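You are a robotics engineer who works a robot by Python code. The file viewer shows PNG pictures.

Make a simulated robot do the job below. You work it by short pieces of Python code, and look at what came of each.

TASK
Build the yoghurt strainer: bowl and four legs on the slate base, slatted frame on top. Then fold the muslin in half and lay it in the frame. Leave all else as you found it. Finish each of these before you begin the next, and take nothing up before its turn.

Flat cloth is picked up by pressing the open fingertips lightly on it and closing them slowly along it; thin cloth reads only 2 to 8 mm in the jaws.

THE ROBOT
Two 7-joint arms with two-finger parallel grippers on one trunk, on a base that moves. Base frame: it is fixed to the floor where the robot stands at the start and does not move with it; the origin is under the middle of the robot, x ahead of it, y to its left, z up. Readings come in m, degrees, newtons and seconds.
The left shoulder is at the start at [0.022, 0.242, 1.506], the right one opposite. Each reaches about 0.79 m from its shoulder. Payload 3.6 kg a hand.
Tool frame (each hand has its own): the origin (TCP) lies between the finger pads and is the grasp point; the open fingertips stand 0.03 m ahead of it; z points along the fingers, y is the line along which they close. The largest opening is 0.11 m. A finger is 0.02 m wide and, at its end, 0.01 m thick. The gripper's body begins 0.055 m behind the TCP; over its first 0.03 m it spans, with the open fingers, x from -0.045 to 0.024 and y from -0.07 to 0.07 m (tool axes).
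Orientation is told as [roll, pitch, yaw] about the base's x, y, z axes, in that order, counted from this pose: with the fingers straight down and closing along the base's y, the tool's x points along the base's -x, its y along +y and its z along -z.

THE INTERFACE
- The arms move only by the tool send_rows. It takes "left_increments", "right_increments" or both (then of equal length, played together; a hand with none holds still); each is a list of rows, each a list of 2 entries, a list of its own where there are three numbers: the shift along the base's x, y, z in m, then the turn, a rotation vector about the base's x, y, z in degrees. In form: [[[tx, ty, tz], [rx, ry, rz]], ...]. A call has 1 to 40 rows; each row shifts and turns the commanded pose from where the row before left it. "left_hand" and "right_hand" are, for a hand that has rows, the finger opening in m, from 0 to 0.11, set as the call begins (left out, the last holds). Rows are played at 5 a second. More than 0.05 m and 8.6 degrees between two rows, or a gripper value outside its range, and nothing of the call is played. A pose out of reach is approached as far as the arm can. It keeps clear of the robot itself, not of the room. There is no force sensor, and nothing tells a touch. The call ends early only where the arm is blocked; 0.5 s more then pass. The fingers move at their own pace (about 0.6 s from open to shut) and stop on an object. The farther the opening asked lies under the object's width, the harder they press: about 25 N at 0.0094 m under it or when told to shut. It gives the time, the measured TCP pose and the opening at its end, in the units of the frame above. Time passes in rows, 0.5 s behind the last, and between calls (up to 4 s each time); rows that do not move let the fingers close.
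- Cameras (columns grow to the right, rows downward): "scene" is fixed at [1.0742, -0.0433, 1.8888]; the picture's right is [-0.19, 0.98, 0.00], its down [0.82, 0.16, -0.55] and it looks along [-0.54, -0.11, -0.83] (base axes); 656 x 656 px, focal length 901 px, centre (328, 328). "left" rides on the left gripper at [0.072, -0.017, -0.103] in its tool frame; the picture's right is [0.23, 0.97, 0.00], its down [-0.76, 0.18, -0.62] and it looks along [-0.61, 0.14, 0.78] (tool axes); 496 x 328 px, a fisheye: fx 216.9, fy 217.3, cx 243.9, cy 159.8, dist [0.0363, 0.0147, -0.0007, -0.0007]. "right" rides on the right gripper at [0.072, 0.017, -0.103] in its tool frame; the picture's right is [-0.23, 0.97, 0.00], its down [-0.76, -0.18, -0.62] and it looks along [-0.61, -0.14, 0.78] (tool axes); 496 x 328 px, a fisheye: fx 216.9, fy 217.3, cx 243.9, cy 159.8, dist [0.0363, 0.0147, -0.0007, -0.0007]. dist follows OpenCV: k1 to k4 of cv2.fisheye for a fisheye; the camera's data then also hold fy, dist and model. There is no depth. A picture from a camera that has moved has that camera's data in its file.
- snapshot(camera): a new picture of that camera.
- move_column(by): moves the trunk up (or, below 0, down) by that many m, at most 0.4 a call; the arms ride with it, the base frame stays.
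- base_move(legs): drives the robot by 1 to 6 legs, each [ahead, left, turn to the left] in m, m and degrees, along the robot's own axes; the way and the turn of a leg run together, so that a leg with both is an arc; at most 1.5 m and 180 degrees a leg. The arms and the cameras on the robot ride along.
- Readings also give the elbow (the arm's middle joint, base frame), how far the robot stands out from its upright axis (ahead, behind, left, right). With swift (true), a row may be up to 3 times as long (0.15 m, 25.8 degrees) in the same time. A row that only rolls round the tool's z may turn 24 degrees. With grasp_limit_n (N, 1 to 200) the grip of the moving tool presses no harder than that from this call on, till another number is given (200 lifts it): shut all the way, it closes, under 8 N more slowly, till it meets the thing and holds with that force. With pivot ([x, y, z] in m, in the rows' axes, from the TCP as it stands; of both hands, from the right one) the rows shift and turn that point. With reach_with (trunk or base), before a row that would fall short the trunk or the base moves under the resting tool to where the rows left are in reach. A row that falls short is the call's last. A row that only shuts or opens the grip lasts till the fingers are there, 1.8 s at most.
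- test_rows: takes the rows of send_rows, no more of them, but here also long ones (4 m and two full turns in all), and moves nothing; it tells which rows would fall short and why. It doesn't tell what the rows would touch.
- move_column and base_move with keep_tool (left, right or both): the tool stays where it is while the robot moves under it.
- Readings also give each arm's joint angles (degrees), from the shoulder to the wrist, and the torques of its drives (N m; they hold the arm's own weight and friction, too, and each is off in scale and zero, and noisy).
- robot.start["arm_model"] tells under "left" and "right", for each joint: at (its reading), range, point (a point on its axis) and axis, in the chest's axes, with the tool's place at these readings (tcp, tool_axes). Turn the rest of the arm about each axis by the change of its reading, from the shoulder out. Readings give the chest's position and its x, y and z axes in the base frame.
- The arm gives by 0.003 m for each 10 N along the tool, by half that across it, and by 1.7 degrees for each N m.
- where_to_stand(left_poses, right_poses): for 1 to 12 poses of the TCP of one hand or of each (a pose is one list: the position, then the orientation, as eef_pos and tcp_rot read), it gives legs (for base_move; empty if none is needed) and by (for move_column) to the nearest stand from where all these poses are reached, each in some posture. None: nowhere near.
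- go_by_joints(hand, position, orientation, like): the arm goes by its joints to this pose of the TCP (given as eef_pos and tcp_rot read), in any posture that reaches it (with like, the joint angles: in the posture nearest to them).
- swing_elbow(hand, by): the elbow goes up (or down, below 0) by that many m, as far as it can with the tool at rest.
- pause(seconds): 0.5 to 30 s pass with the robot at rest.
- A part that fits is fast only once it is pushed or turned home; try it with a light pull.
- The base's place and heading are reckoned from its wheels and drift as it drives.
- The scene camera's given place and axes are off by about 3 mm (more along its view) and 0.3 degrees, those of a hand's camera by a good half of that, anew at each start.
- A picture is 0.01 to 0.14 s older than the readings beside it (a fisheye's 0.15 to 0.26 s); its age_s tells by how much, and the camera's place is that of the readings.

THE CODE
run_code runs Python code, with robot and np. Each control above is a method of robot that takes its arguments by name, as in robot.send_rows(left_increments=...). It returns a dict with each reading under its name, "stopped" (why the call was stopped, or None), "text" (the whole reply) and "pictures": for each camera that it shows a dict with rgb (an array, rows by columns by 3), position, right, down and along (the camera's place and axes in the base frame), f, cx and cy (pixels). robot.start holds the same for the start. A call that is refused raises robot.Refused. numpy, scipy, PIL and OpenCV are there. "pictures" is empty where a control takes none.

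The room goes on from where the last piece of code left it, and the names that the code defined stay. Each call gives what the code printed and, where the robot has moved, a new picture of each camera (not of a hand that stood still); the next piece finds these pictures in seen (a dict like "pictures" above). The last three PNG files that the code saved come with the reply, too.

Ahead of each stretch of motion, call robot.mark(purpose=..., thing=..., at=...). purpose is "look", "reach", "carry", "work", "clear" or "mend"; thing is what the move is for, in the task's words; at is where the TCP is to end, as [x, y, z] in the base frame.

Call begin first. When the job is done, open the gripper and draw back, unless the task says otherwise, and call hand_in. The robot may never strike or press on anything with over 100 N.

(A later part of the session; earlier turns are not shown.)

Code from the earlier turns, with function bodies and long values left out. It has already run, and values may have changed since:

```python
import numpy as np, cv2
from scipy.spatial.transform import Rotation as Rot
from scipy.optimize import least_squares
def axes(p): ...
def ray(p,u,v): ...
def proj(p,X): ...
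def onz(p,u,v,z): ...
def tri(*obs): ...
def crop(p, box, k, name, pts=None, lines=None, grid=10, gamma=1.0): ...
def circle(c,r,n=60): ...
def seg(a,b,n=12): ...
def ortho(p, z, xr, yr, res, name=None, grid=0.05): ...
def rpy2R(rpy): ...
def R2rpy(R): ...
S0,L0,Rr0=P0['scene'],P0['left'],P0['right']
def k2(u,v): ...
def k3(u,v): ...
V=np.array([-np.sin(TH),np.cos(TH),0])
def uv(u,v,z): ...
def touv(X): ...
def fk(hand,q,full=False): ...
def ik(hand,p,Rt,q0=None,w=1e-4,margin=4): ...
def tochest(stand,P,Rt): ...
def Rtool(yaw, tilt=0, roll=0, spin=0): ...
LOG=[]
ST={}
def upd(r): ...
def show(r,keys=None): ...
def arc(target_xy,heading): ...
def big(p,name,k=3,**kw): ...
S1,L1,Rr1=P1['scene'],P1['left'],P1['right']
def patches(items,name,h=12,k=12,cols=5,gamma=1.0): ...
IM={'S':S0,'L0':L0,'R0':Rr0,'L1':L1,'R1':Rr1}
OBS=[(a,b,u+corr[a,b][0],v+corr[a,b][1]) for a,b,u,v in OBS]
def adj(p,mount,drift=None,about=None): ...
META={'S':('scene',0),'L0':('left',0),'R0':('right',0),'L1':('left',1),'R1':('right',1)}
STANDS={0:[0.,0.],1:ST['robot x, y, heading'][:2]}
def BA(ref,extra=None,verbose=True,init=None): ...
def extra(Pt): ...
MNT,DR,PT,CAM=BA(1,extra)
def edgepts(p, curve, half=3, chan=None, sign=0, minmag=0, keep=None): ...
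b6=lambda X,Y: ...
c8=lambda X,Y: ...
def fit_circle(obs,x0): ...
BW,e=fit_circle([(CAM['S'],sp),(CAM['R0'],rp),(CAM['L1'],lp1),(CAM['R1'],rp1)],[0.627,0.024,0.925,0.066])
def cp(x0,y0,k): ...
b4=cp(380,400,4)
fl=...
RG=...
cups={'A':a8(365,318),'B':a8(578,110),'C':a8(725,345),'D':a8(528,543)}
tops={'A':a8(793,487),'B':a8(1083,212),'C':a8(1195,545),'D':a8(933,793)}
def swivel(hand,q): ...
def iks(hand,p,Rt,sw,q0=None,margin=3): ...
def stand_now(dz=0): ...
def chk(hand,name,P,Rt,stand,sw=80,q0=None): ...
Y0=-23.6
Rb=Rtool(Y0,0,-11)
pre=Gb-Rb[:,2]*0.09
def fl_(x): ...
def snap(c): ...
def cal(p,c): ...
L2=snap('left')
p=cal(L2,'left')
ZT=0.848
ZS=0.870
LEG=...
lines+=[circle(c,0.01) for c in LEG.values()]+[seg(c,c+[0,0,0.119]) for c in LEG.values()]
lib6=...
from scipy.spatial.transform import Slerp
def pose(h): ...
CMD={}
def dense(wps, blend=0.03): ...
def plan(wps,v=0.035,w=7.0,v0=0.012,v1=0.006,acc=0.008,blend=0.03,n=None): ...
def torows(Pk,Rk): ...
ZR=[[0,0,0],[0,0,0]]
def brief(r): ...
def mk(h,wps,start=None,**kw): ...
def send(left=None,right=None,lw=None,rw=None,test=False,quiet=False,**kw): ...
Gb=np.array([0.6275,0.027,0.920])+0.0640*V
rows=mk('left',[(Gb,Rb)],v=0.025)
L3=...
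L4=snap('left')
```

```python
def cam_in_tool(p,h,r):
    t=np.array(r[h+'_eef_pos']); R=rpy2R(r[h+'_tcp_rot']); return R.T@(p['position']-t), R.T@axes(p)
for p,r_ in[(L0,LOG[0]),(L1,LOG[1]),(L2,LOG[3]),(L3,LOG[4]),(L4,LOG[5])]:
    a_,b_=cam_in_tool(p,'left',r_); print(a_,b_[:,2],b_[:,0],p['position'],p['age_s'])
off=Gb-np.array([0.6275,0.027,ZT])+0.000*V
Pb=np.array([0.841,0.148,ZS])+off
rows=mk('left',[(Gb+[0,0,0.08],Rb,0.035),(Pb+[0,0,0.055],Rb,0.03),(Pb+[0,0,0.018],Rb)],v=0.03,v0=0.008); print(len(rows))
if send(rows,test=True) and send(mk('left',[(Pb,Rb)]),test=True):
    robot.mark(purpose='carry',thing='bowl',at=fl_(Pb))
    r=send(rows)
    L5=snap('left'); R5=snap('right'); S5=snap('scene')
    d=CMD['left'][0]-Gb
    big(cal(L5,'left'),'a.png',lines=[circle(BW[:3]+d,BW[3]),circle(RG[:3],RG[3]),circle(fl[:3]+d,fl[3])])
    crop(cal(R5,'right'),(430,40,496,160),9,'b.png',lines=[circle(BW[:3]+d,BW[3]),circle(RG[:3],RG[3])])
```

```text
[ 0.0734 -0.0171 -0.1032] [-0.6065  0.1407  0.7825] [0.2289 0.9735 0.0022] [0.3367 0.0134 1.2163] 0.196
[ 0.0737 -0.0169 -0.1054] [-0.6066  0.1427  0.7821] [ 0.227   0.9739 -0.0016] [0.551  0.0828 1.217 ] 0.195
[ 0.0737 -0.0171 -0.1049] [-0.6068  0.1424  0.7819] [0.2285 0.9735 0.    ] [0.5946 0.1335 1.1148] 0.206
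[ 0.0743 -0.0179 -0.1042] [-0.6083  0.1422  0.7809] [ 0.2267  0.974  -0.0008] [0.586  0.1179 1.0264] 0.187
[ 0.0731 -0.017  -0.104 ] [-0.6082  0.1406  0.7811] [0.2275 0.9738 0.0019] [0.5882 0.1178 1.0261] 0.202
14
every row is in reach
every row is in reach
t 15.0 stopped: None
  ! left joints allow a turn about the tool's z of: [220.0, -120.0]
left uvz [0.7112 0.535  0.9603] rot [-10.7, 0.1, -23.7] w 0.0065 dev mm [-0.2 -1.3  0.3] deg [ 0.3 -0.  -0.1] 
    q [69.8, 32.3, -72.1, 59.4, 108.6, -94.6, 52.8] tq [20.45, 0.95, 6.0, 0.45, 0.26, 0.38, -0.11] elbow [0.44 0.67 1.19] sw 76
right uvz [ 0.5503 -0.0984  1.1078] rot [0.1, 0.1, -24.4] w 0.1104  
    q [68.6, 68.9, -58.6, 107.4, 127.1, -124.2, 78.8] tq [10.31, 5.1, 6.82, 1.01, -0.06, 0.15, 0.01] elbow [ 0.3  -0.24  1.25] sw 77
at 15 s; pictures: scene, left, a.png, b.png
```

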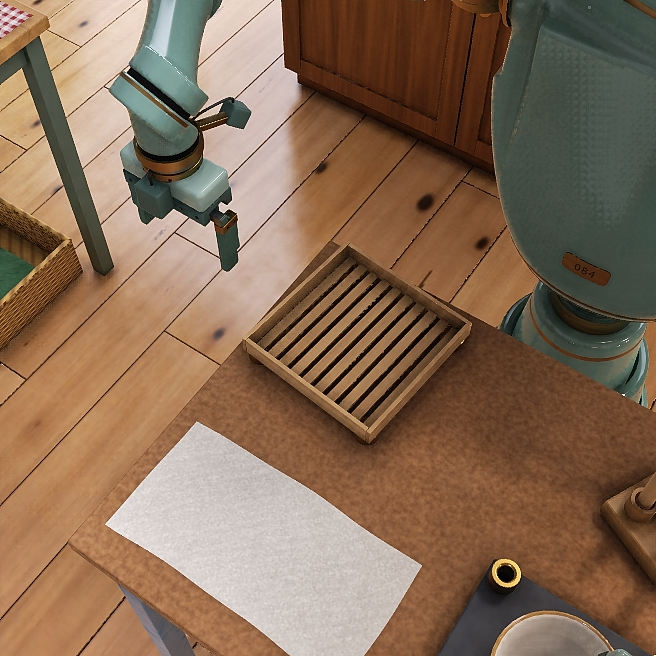

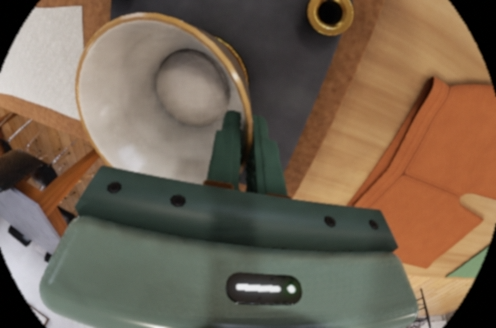

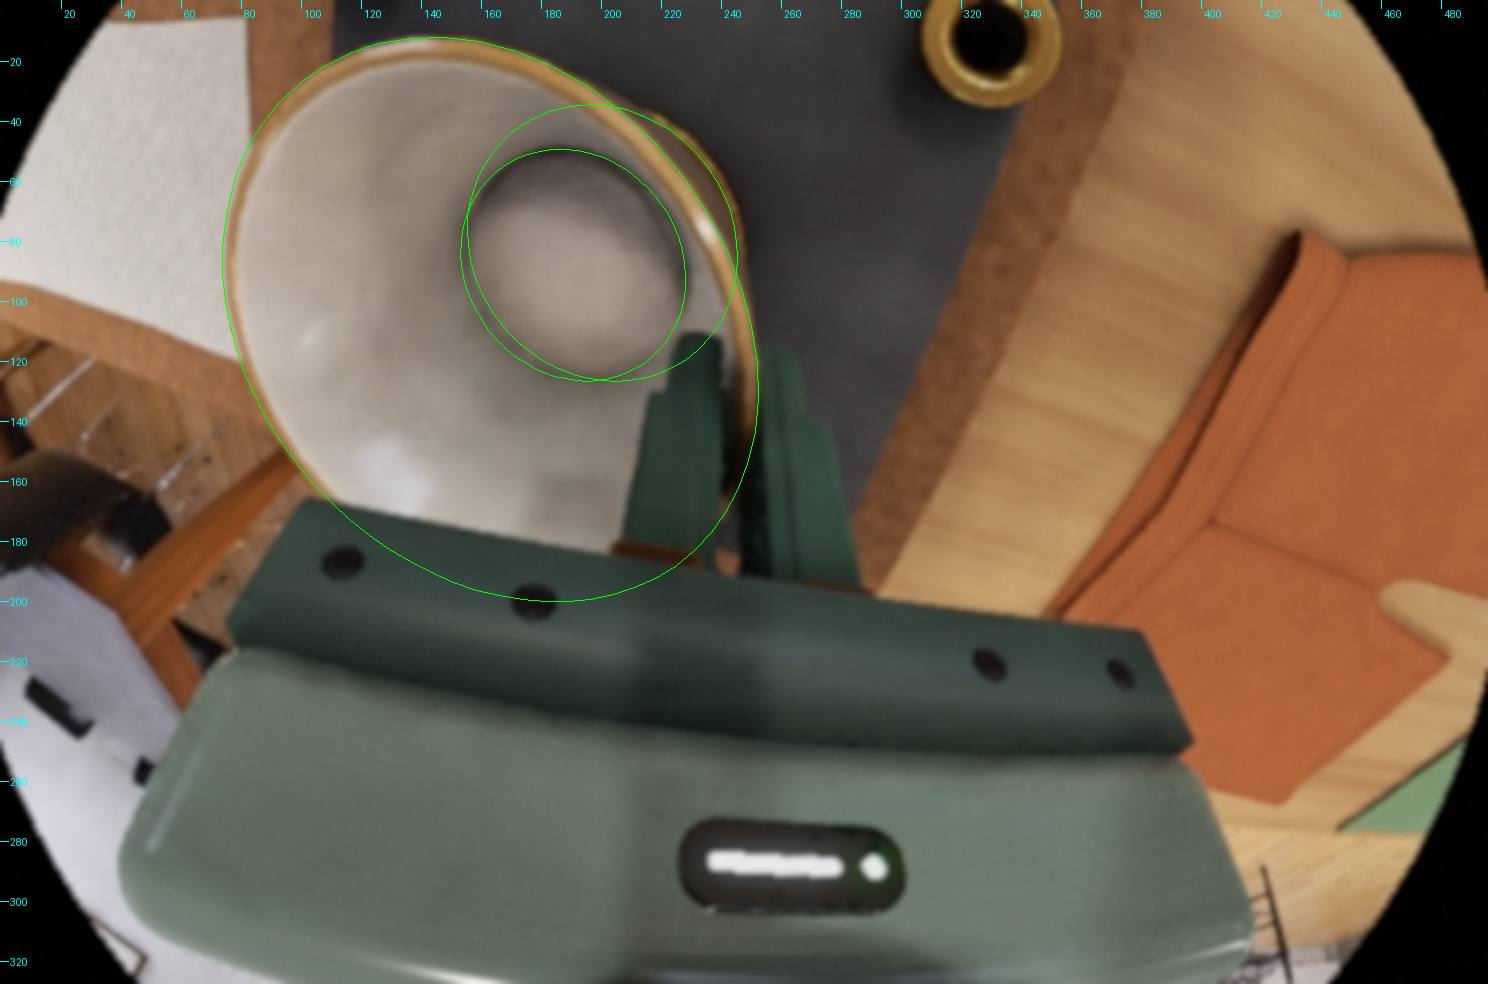

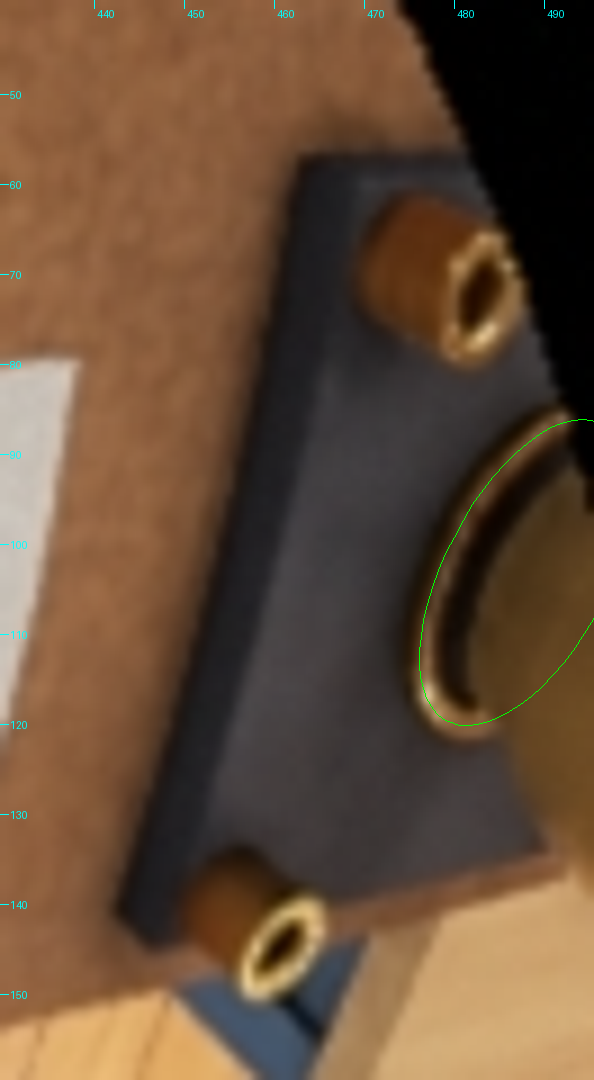

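```python
rows=mk('left',[(Pb+[0,0,-0.001]+0.0004*V,Rb)],v=0.008,v0=0.006,v1=0.003,acc=0.003); print(len(rows))
r=send(rows)
L6=snap('left')
robot.mark(purpose='clear',thing='bowl',at=fl_(Pb))
r=send([ZR],lw=0.035)
L7=snap('left'); R7=snap('right')
d=Pb-Gb
big(cal(L7,'left'),'a.png',lines=[circle(BW[:3]+d,BW[3]),circle(fl[:3]+d,fl[3]),circle(PT['sNL'],0.017)])
crop(cal(R7,'right'),(430,40,496,160),9,'b.png')
crop(cal(snap('scene'),'scene'),(460,540,656,656),6,'c.png',lines=[circle(BW[:3]+d-[DR[0][0],DR[0][1],0],BW[3])])
```

```text
3
t 16.0 stopped: None
  ! left joints allow a turn about the tool's z of: [220.0, -120.0]
left uvz [0.7114 0.5363 0.942 ] rot [-11.1, 0.0, -23.5] w 0.0065 dev mm [-0.  -0.4  1. ] deg [-0.1  0.   0.1] 
    q [68.1, 31.3, -71.6, 56.6, 107.2, -92.1, 49.7] tq [18.85, 0.54, 5.46, 0.17, -0.03, 0.25, -0.19] elbow [0.44 0.66 1.18] sw 76
right uvz [ 0.5501 -0.0985  1.108 ] rot [0.1, 0.0, -24.4] w 0.1104  
    q [68.6, 68.9, -58.6, 107.4, 127.1, -124.2, 78.8] tq [10.07, 5.33, 6.52, 0.92, -0.1, 0.22, 0.01] elbow [ 0.3  -0.24  1.25] sw 77
t 16.5 stopped: None
  ! left joints allow a turn about the tool's z of: [220.0, -120.0]
left uvz [0.7119 0.5361 0.9415] rot [-11.1, 0.1, -23.5] w 0.0353 dev mm [ 0.5 -0.6  0.5] deg [-0.1  0.1  0.1] 
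    q [68.1, 31.1, -71.6, 56.3, 107.3, -92.1, 49.5] tq [18.43, 0.98, 4.95, 0.42, -0.07, 0.35, -0.07] elbow [0.44 0.67 1.18] sw 76
right uvz [ 0.5502 -0.0986  1.1078] rot [0.1, 0.1, -24.4] w 0.1104  
    q [68.6, 68.9, -58.6, 107.4, 127.1, -124.2, 78.8] tq [10.4, 5.0, 6.6, 1.26, -0.05, 0.15, 0.03] elbow [ 0.3  -0.24  1.25] sw 77
at 17 s; pictures: scene, left, a.png, b.png, c.png
```

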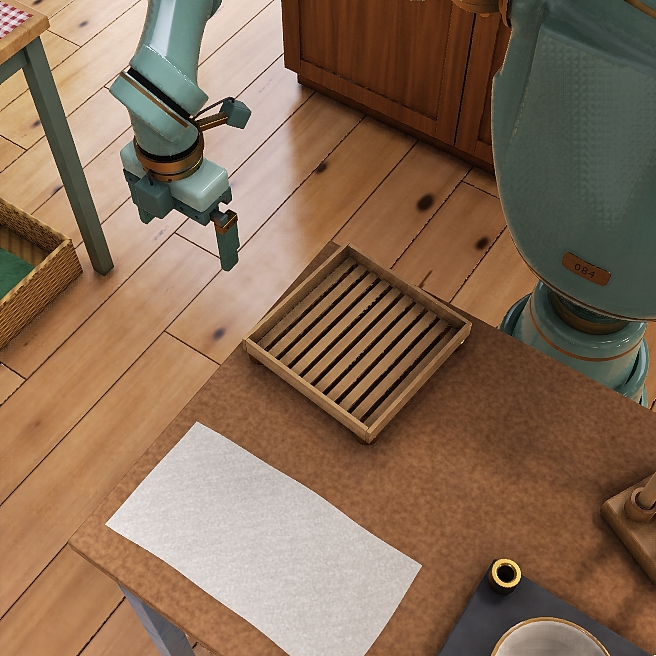

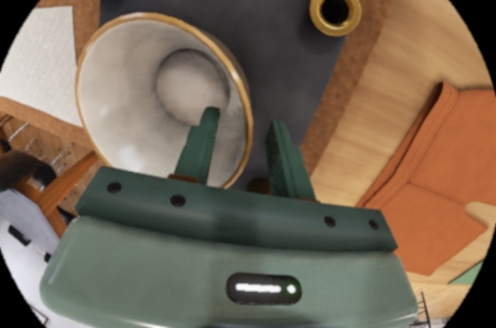

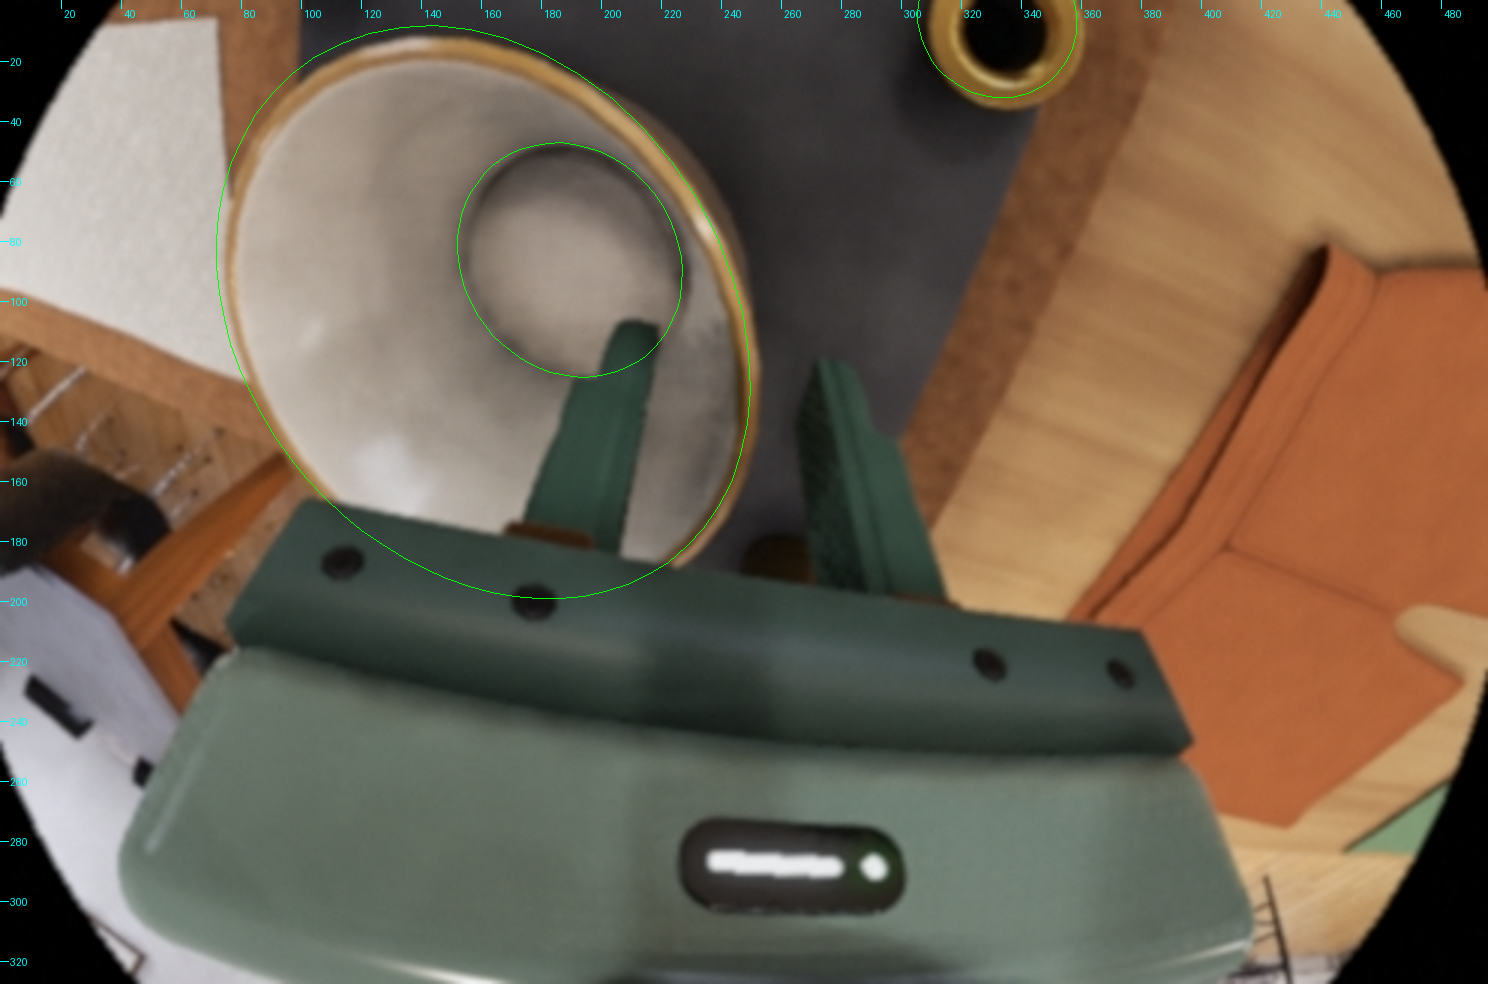

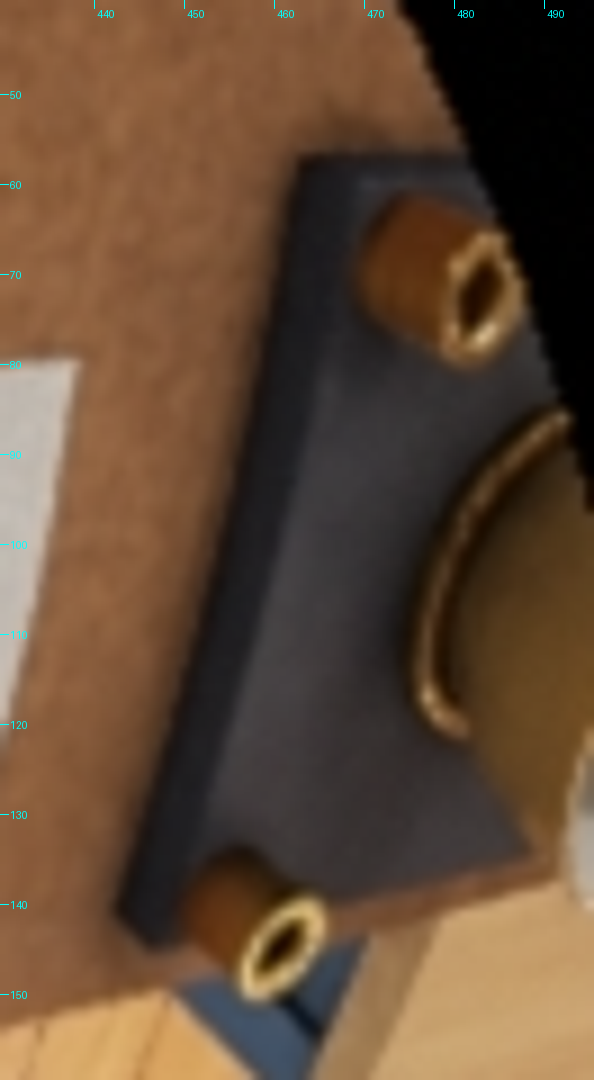

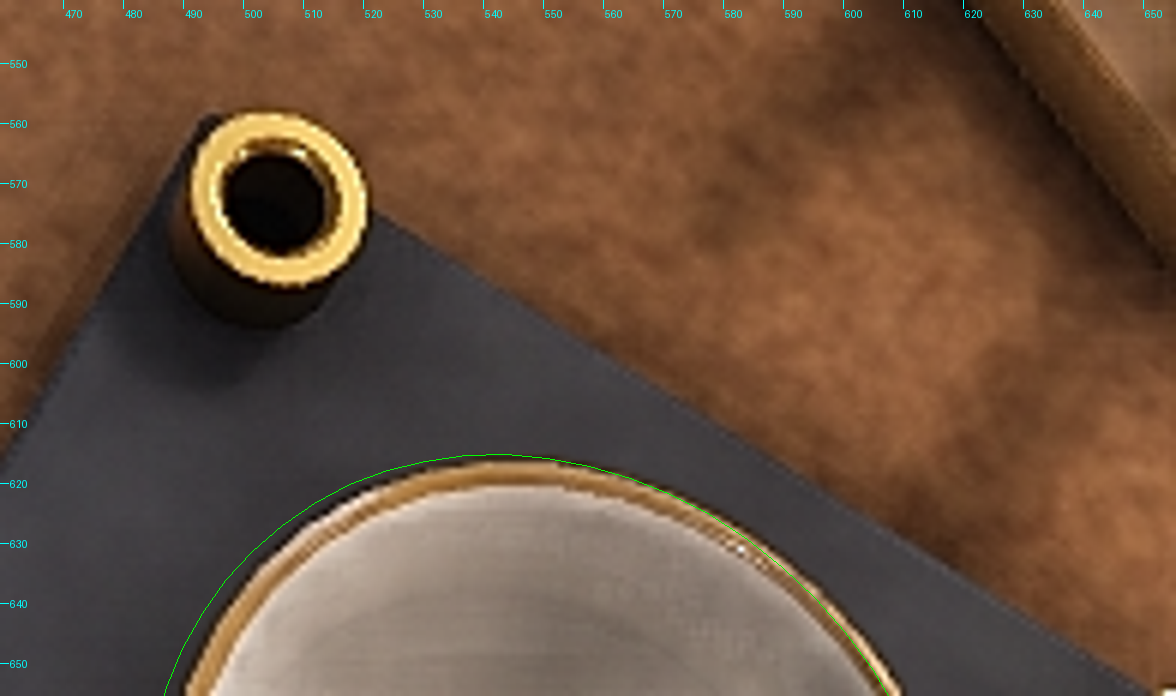

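```python
TILT=24
Rg=Rtool(Y0-71,TILT); ZG=1.004
GD=np.array([*LEG['D'][:2],ZG]); preD=GD-Rg[:,2]*0.075
p0,R0_=CMD['left']
Rmid=Rtool(Y0-15,5,-9)
wps=[(p0-Rb[:,2]*0.055,Rb,0.02),(uv(0.64,0.56,1.08),Rtool(Y0-35,12,-5),0.06),(preD,Rg)]
rows=mk('left',wps,v=0.035,w=7.5); print(len(rows))
ok=send(rows,test=True)
# later poses from there
for nm,s,yw in[('FR',PT['sFR'],-13),('FL',PT['sFL'],0)]:
    Rs=Rtool(Y0+yw,TILT)
    ex=[[fl_(GD-preD),[0,0,0]],[[0,0,0.06],[0,0,0]],[fl_(np.array([*s[:2],1.05])-GD-[0,0,0.06]),fl_(Rot.from_matrix(Rs@Rg.T).as_rotvec(degrees=True))],[[0,0,-0.075],[0,0,0]]]
    send(rows+ex,test=True)
if ok:
    robot.mark(purpose='reach',thing='first leg',at=fl_(GD))
    r=send(rows)
    L8=snap('left')
    lines=[circle(c,0.01) for c in LEG.values()]+[circle(c+[0,0,0.119],0.008) for c in LEG.values()]
    big(cal(L8,'left'),'a.png',lines=lines,pts=[PT[k] for k in PT])
```

```text
14
every row is in reach
every row is in reach
every row is in reach
t 20.0 stopped: None
  ! left joints allow a turn about the tool's z of: [170.0, -170.0]
left uvz [0.4728 0.5563 1.0731] rot [0.1, -24.1, -94.8] w 0.0353 dev mm [0.3 2.6 0.6] deg [-0.1 -0.1 -0.2] 
    q [53.2, 82.8, -58.2, 134.5, 110.8, -76.3, -0.5] tq [9.05, 4.64, 5.77, -1.14, 0.03, 0.41, -0.12] elbow [0.24 0.83 1.26] sw 88
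right uvz [ 0.5501 -0.0985  1.1079] rot [0.1, 0.1, -24.4] w 0.1104  
    q [68.6, 68.9, -58.6, 107.4, 127.1, -124.2, 78.8] tq [10.34, 4.98, 6.55, 1.13, -0.06, 0.17, 0.0] elbow [ 0.3  -0.24  1.25] sw 77
at 20 s; pictures: scene, left, a.png
```

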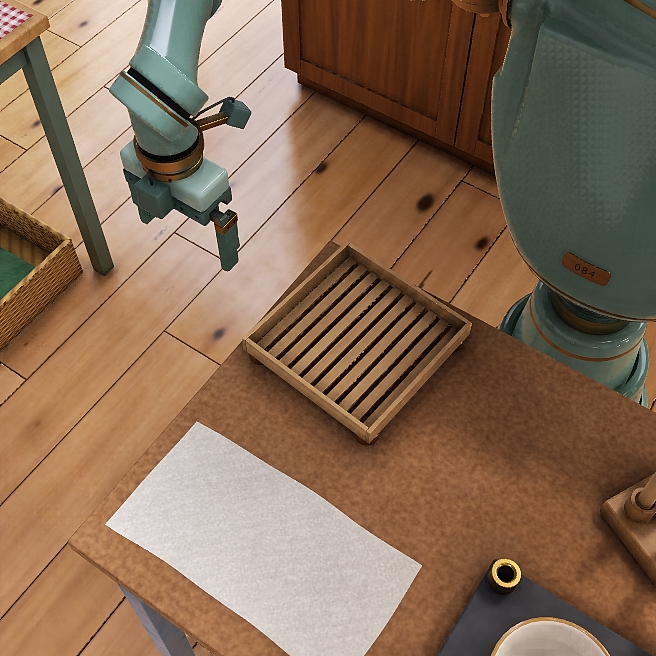

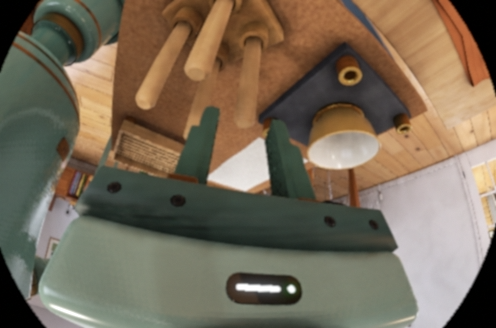

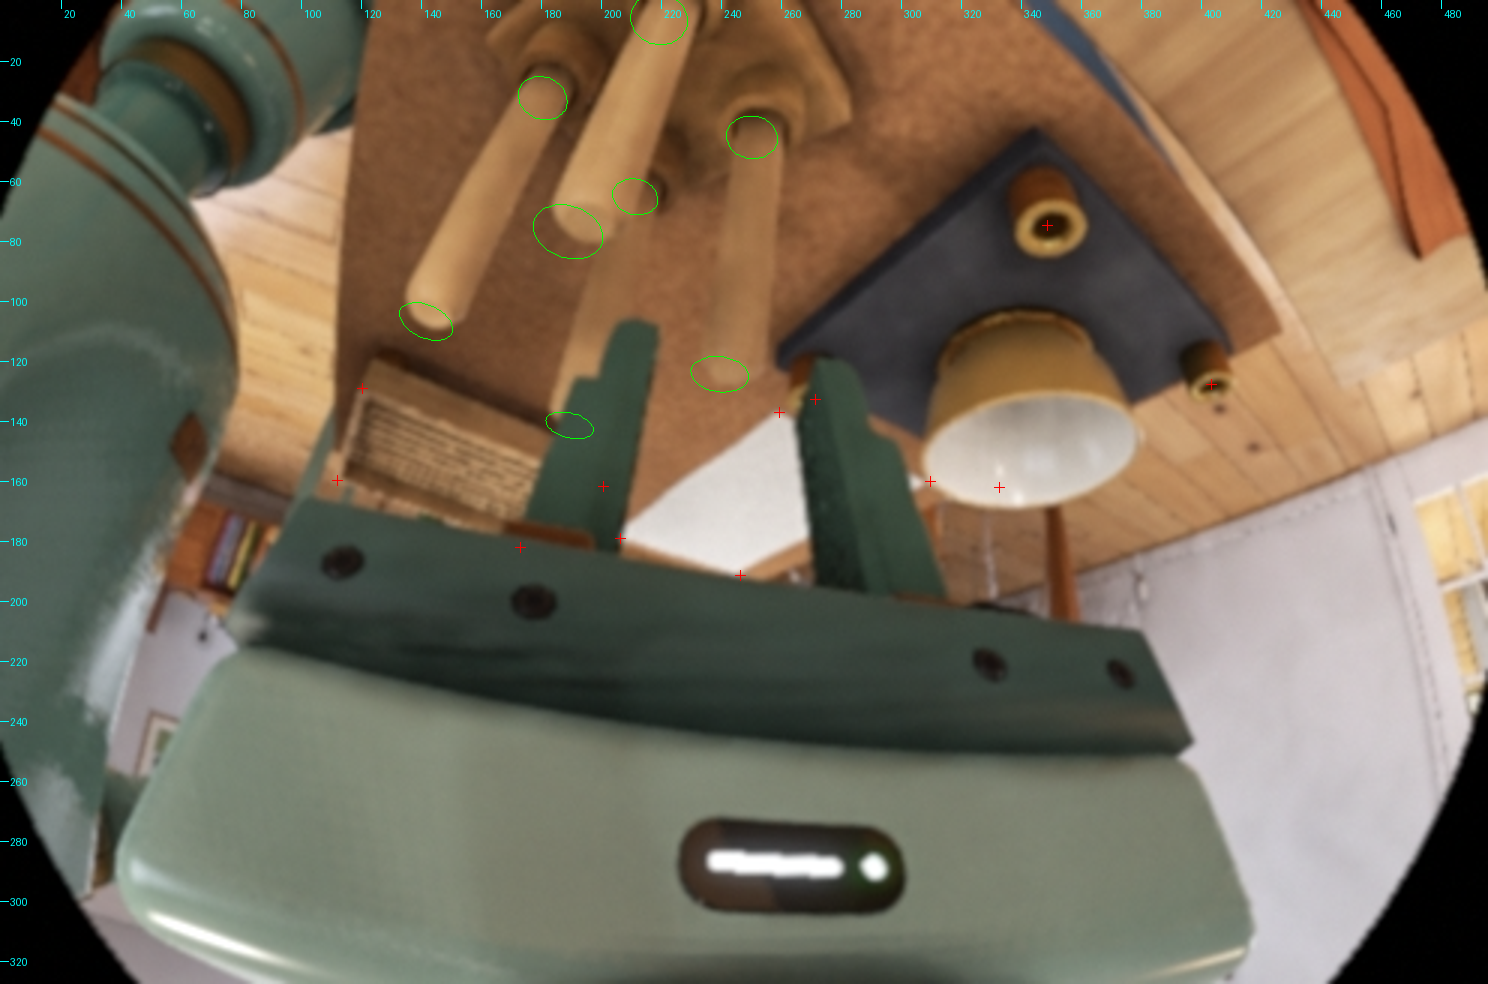

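```python
def enh(p,box,lo=2,hi=98):
    q=dict(p); x0,y0,x1,y1=box; a=p['rgb'].astype(float); s=a[y0:y1,x0:x1].reshape(-1,3)
    l,h=np.percentile(s,lo,axis=0),np.percentile(s,hi,axis=0); q['rgb']=np.clip((a-l)/(h-l)*255,0,255).astype(np.uint8); return q
def avg(c,n=4):
    ps=[snap(c) for _ in range(n)]; q=dict(ps[0]); q['rgb']=np.mean([p['rgb'] for p in ps],0).round().astype(np.uint8); return q,ps
L8a,ps=avg('left'); print([p['position'] for p in ps],L8['position'],cam_in_tool(L8,'left',LOG[-1])[0])
crop(enh(L8a,(130,0,255,115),0.5,99.5),(125,0,285,145),9,'a.png')
crop(L8a,(295,35,430,180),9,'b.png')
crop(enh(L2,(380,0,480,110)),(355,0,496,140),9,'c.png')
```

```text
[array([0.6481, 0.43  , 1.1387]), array([0.6481, 0.43  , 1.1387]), array([0.6481, 0.43  , 1.1387]), array([0.6481, 0.43  , 1.1387])] [0.6481 0.43   1.1387] [ 0.0722 -0.0169 -0.1042]
at 20 s; pictures: a.png, b.png, c.png
```

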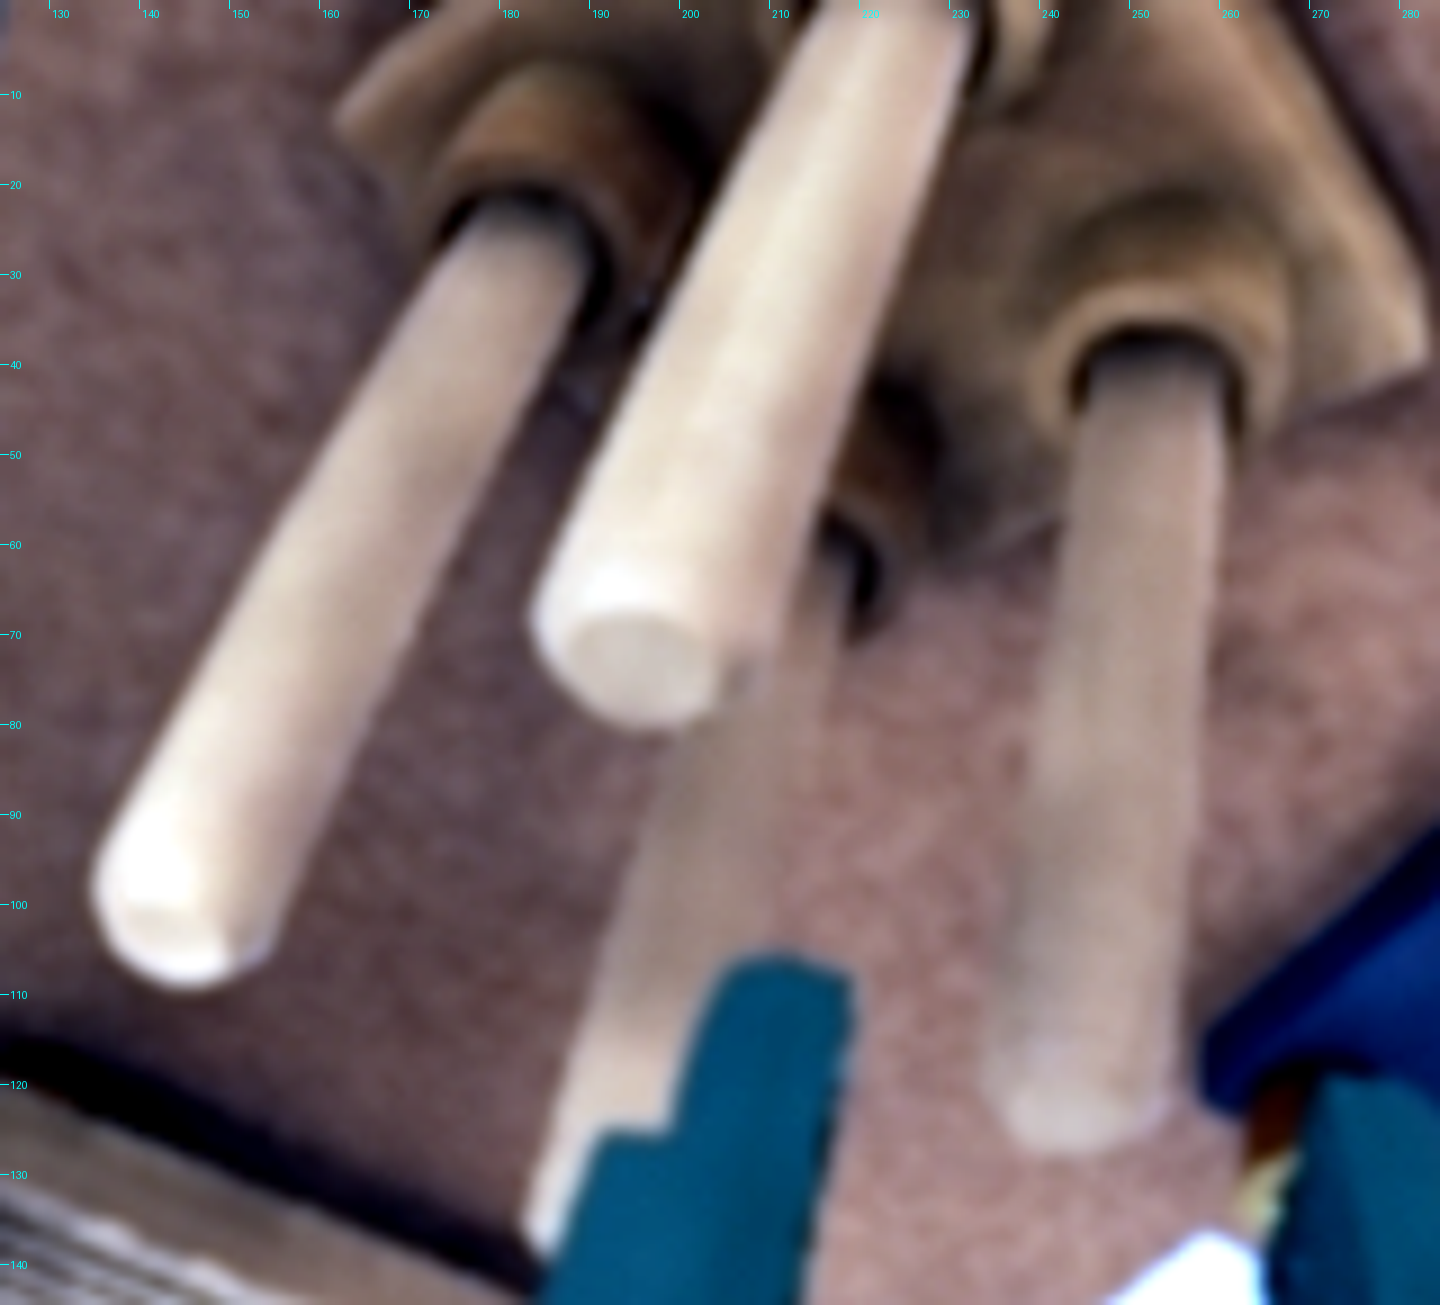

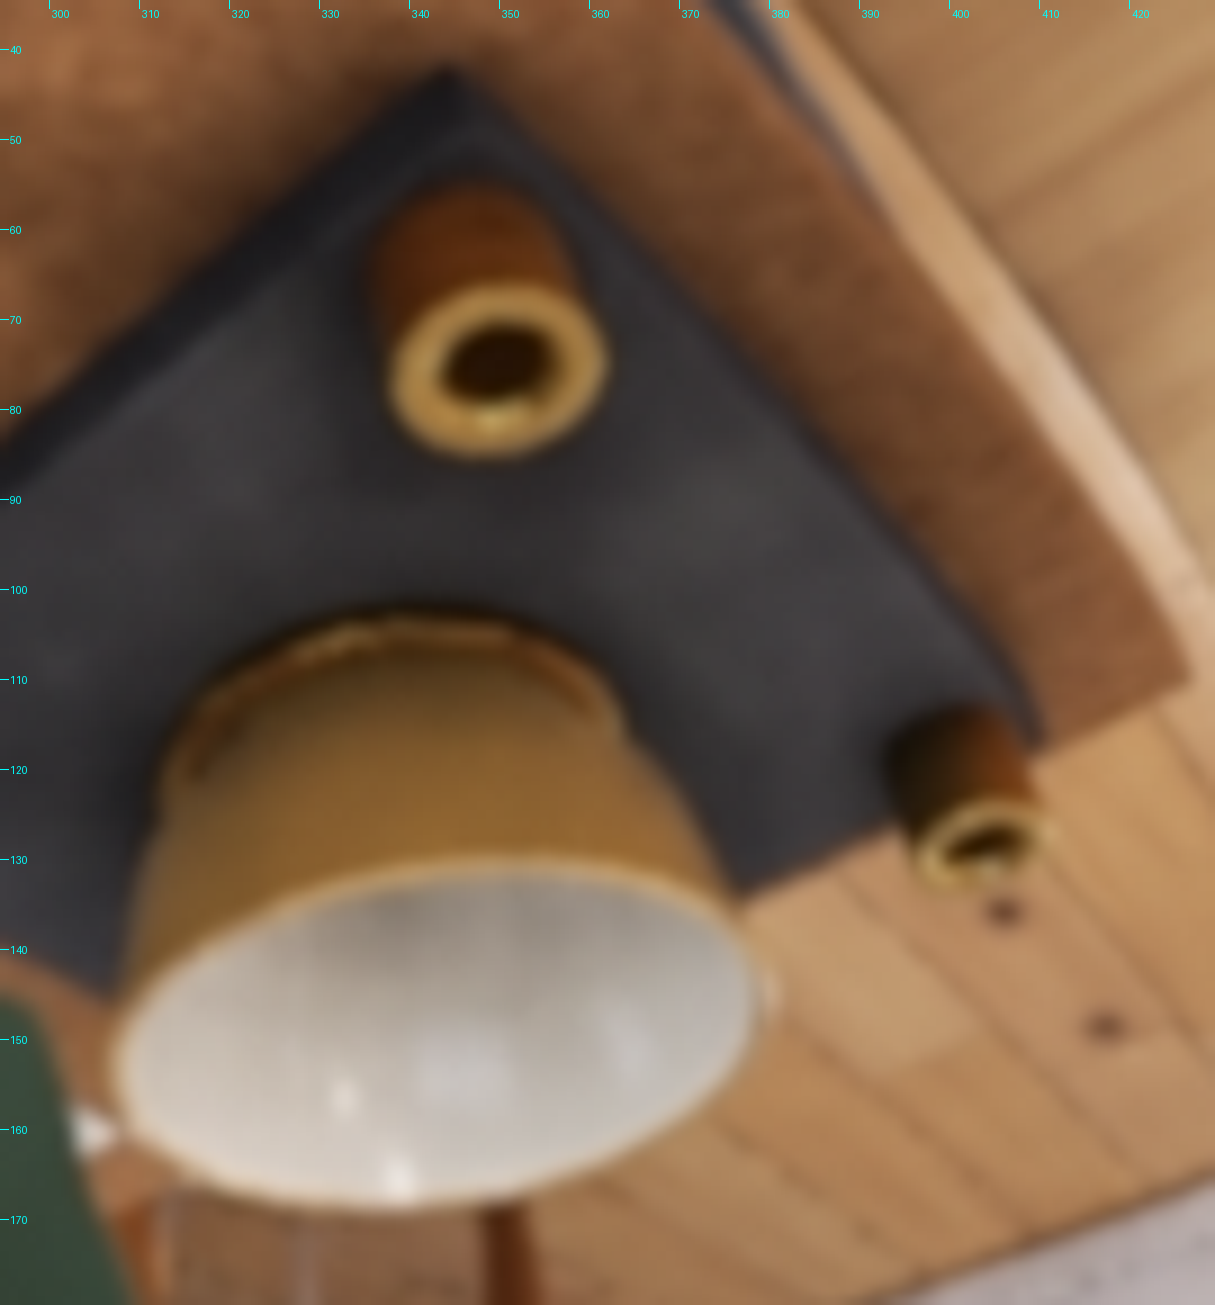

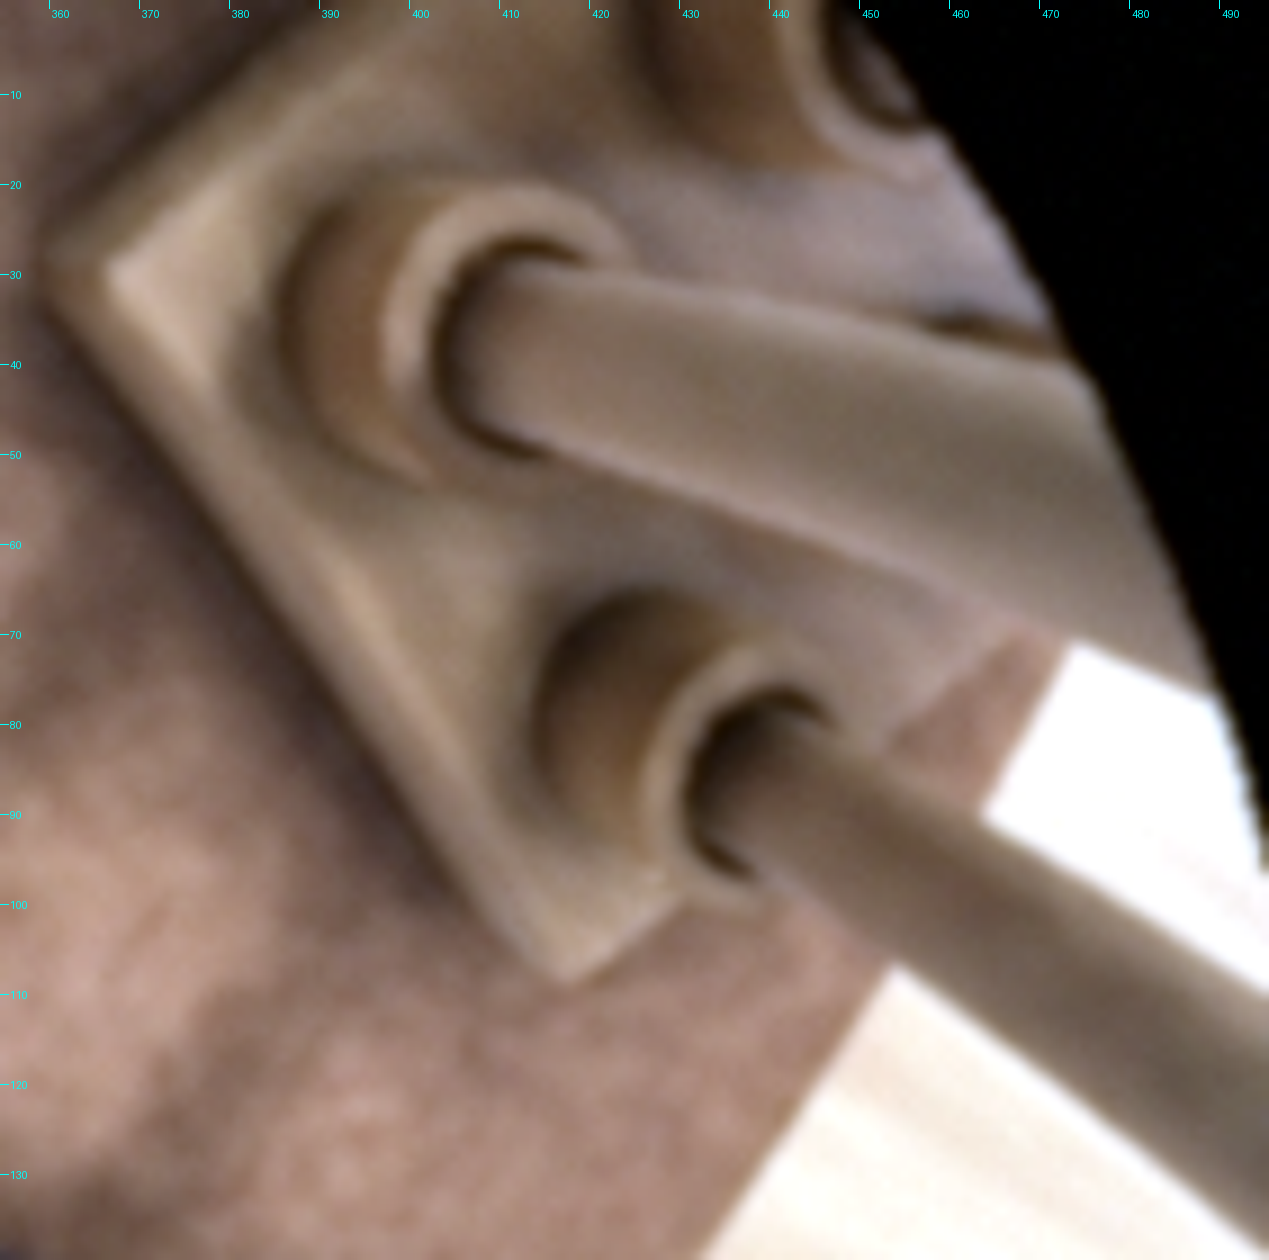

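```python
import inspect
def addim(n,p,cam,st=1): IM[n]=p; META[n]=(cam,st)
addim('L2',L2,'left'); addim('L8',L8a,'left'); addim('L5',L5,'left'); addim('L3',L3,'left')
a9=cp(125,0,9); b9=cp(295,35,9); c9=cp(355,0,9); t3=cp(0,0,3)
new=[('tC','L8',*a9(640,668)),('tB','L8',*a9(183,948)),('tD','L8',*a9(1068,1120)),('mB','L8',*a9(526,268)),('mD','L8',*a9(1157,400)),
('sNL','L8',*b9(499,371)),('sFL','L8',*b9(982,845)),('mA','L2',*c9(520,348)),('mD','L2',*c9(760,785)),('mA','S',*b4(1062,392))]
new+=[('t'+k,'L1',*tops[k]) for k in tops]+[('m'+k,'L1',*cups[k]) for k in cups]
new+=[('sNR','L2',*t3(810,428)),('sNL','L2',*t3(1186,555)),('cNR','L2',*t3(157,245)),('fFL','L2',*t3(331,153)),('sNL','L5',*t3(992,39)),('sNL','L3',*t3(1289,725)),('fFL','L3',*t3(192,224)),('cNR','L3',*t3(60,313)),('cFR','L8',*t3(742,574)),('cNL','L8',*t3(778,412)),('cNL','L5',*t3(246,15))]
patches([(a+b,IM[b],u,v) for a,b,u,v in new[-11:]],'a.png',h=25,k=6)
OBS0=list(OBS); OBS=OBS0+new
def extra2(Pt):
    r=extra(Pt)
    for g in [['t'+k for k in 'ABCD'],['m'+k for k in 'ABCD']]:
        z=np.array([Pt[n][2] for n in g]); r+=list((z-z.mean())/0.0003)
    for k in 'ABCD': r+=list((Pt['t'+k][:2]-Pt['m'+k][:2])/0.001)
    q=[Pt['m'+n][:2] for n in 'ADCB']; c=sum(q)/4
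    for i in range(3):
        d=q[i]-c; r+=list((q[i+1]-c-np.array([-d[1],d[0]]))/0.0005)
    return r
def BA(ref,extra=None,verbose=True,init=None,only=None):
    names=sorted({o[0] for o in OBS}); cams=['scene','left','right']; sts=[s for s in STANDS if s!=ref]
    ims=sorted({o[1] for o in OBS})
    X0=[]
    for n in names:
        ob=[(IM[b],u,v) for a,b,u,v in OBS if a==n]
        X0.append(PT[n] if n in PT else tri(*ob)[0] if len(ob)>1 else onz(*ob[0],(init or {}).get(n,0.895)))
    nd=18+3*len(sts); ni=nd+6*len(ims)
    idx={b:[i for i,o in enumerate(OBS) if o[1]==b] for b in ims}; UVo=np.array([o[2:] for o in OBS])
    def unpack(x):
        M={c:x[6*i:6*i+6] for i,c in enumerate(cams)}
        D={s:x[18+3*i:21+3*i] for i,s in enumerate(sts)}; D[ref]=np.zeros(3)
        J={b:x[nd+6*i:nd+6*i+6] for i,b in enumerate(ims)}
        Pt={n:x[ni+3*i:ni+3+3*i] for i,n in enumerate(names)}
        C={b:adj(IM[b],M[META[b][0]]+J[b],D[META[b][1]],STANDS[META[b][1]]) for b in ims}
        return M,D,J,Pt,C
    def res(x):
        M,D,J,Pt,C=unpack(x); e=np.zeros((len(OBS),2))
        for b in ims: e[idx[b]]=proj(C[b],[Pt[OBS[i][0]] for i in idx[b]])-UVo[idx[b]]
        r=list(e.ravel()/0.5)
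        r+=list(M['scene']/np.array([.003,.003,.005,.0052,.0052,.0052]))
        for c in cams[1:]: r+=list(M[c]/np.array([.0017,.0017,.0025,.003,.003,.003]))
        for s in sts: r+=list(D[s]/np.array([.01,.01,.015]))
        for b in ims: r+=list(J[b]/np.array([.0006,.0006,.0006,.0015,.0015,.0015]))
        if extra: r+=list(extra(Pt))
        return np.array(r)
    o=least_squares(res,np.r_[np.zeros(ni),np.ravel(X0)],x_scale=0.001,loss='soft_l1',f_scale=2,max_nfev=25)
    M,D,J,Pt,C=unpack(o.x)
    cov=np.linalg.pinv(o.jac.T@o.jac); sd=np.sqrt(np.diag(cov))
    if verbose:
        for c in cams: print(c,M[c][:3]*1000,np.degrees(M[c][3:]))
        for s in sts: print('drift',s,D[s][:2]*1000,np.degrees(D[s][2]))
        for i,n in enumerate(names):
            if only is None or n[0] in only: print(n,Pt[n],touv(Pt[n]),(sd[ni+3*i:ni+3+3*i]*1000).round(1))
        e=o.fun[:2*len(OBS)].reshape(-1,2)*.5; print('rms',np.sqrt((e**2).mean()),[(OBS[i][:2],e[i].round(1)) for i in range(len(OBS)) if np.linalg.norm(e[i])>1])
    return M,D,Pt,C
MNT,DR,PT,CAM=BA(1,extra2)
```

```text
scene [1.8315 2.3581 2.8688] [-0.0166  0.1927  0.2527]
left [-0.1252 -3.3265  0.8886] [-0.1716  0.0169  0.1227]
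right [ 0.274  -1.3065  1.9602] [-0.0536 -0.0188  0.069 ]
drift 0 [8.5337 9.6533] -0.1561202174402391
cFL [ 0.8685 -0.0626  0.8464] [0.821  0.2904 0.8464] [1.9 1.4 1.9]
cFR [ 0.7322 -0.3748  0.8464] [ 0.821  -0.0503  0.8464] [1.5 1.6 1.9]
cNL [0.7114 0.0093 0.8462] [0.6482 0.2933 0.8462] [1.1 1.1 1.9]
cNR [ 0.5754 -0.3018  0.8462] [ 0.6481 -0.0463  0.8462] [1.3 1.5 1.9]
fFL [ 0.575  -0.0765  0.8901] [0.5575 0.1601 0.8901] [1.1 1.1 1.8]
fFR [ 0.4671 -0.2644  0.8896] [ 0.5339 -0.0553  0.8896] [1.3 1.4 1.9]
fNL [0.3871 0.0319 0.8896] [0.3419 0.1842 0.8896] [1.3 1.3 1.9]
fNR [ 0.2788 -0.1562  0.8897] [ 0.318  -0.0315  0.8897] [1.6 1.6 1.9]
mA [0.6081 0.251  0.9067] [0.4567 0.4734 0.9067] [1.  1.1 2. ]
mB [0.5703 0.2979 0.9045] [0.4034 0.5014 0.9045] [1.1 1.1 1.9]
mC [0.6165 0.3361 0.9025] [0.4304 0.5548 0.9025] [1.1 1.2 2.2]
mD [0.6549 0.2895 0.9047] [0.4843 0.5275 0.9047] [1.  1.1 1.9]
sFL [0.9624 0.1947 0.8946] [0.8039 0.5637 0.8946] [1.3 1.2 1.9]
sFR [0.8885 0.0269 0.8948] [0.8034 0.3804 0.8948] [1.4 1.3 1.9]
sNL [0.7945 0.2688 0.8948] [0.6204 0.5644 0.8948] [1.  1.  1.8]
sNR [0.7207 0.1007 0.8946] [0.6201 0.3808 0.8946] [1.  1.  1.8]
tA [0.6085 0.2911 1.0247] [0.4411 0.5104 1.0247] [ 1.1 69.3  1.9]
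tB [0.5709 0.2978 1.0251] [0.4039 0.5015 1.0251] [1.1 1.2 1.8]
tC [0.6168 0.336  1.025 ] [0.4307 0.5549 1.025 ] [1.  1.2 1.8]
tD [0.6544 0.2889 1.0251] [0.484  0.5267 1.0251] [1.  1.2 1.8]
rms 2.3457714106770386 [(('fFR', 'R1'), array([ 1.4, -0.1])), (('mA', 'S'), array([0., 1.])), (('tA', 'L1'), array([26.3,  0.1]))]
at 20 s; pictures: a.png
```

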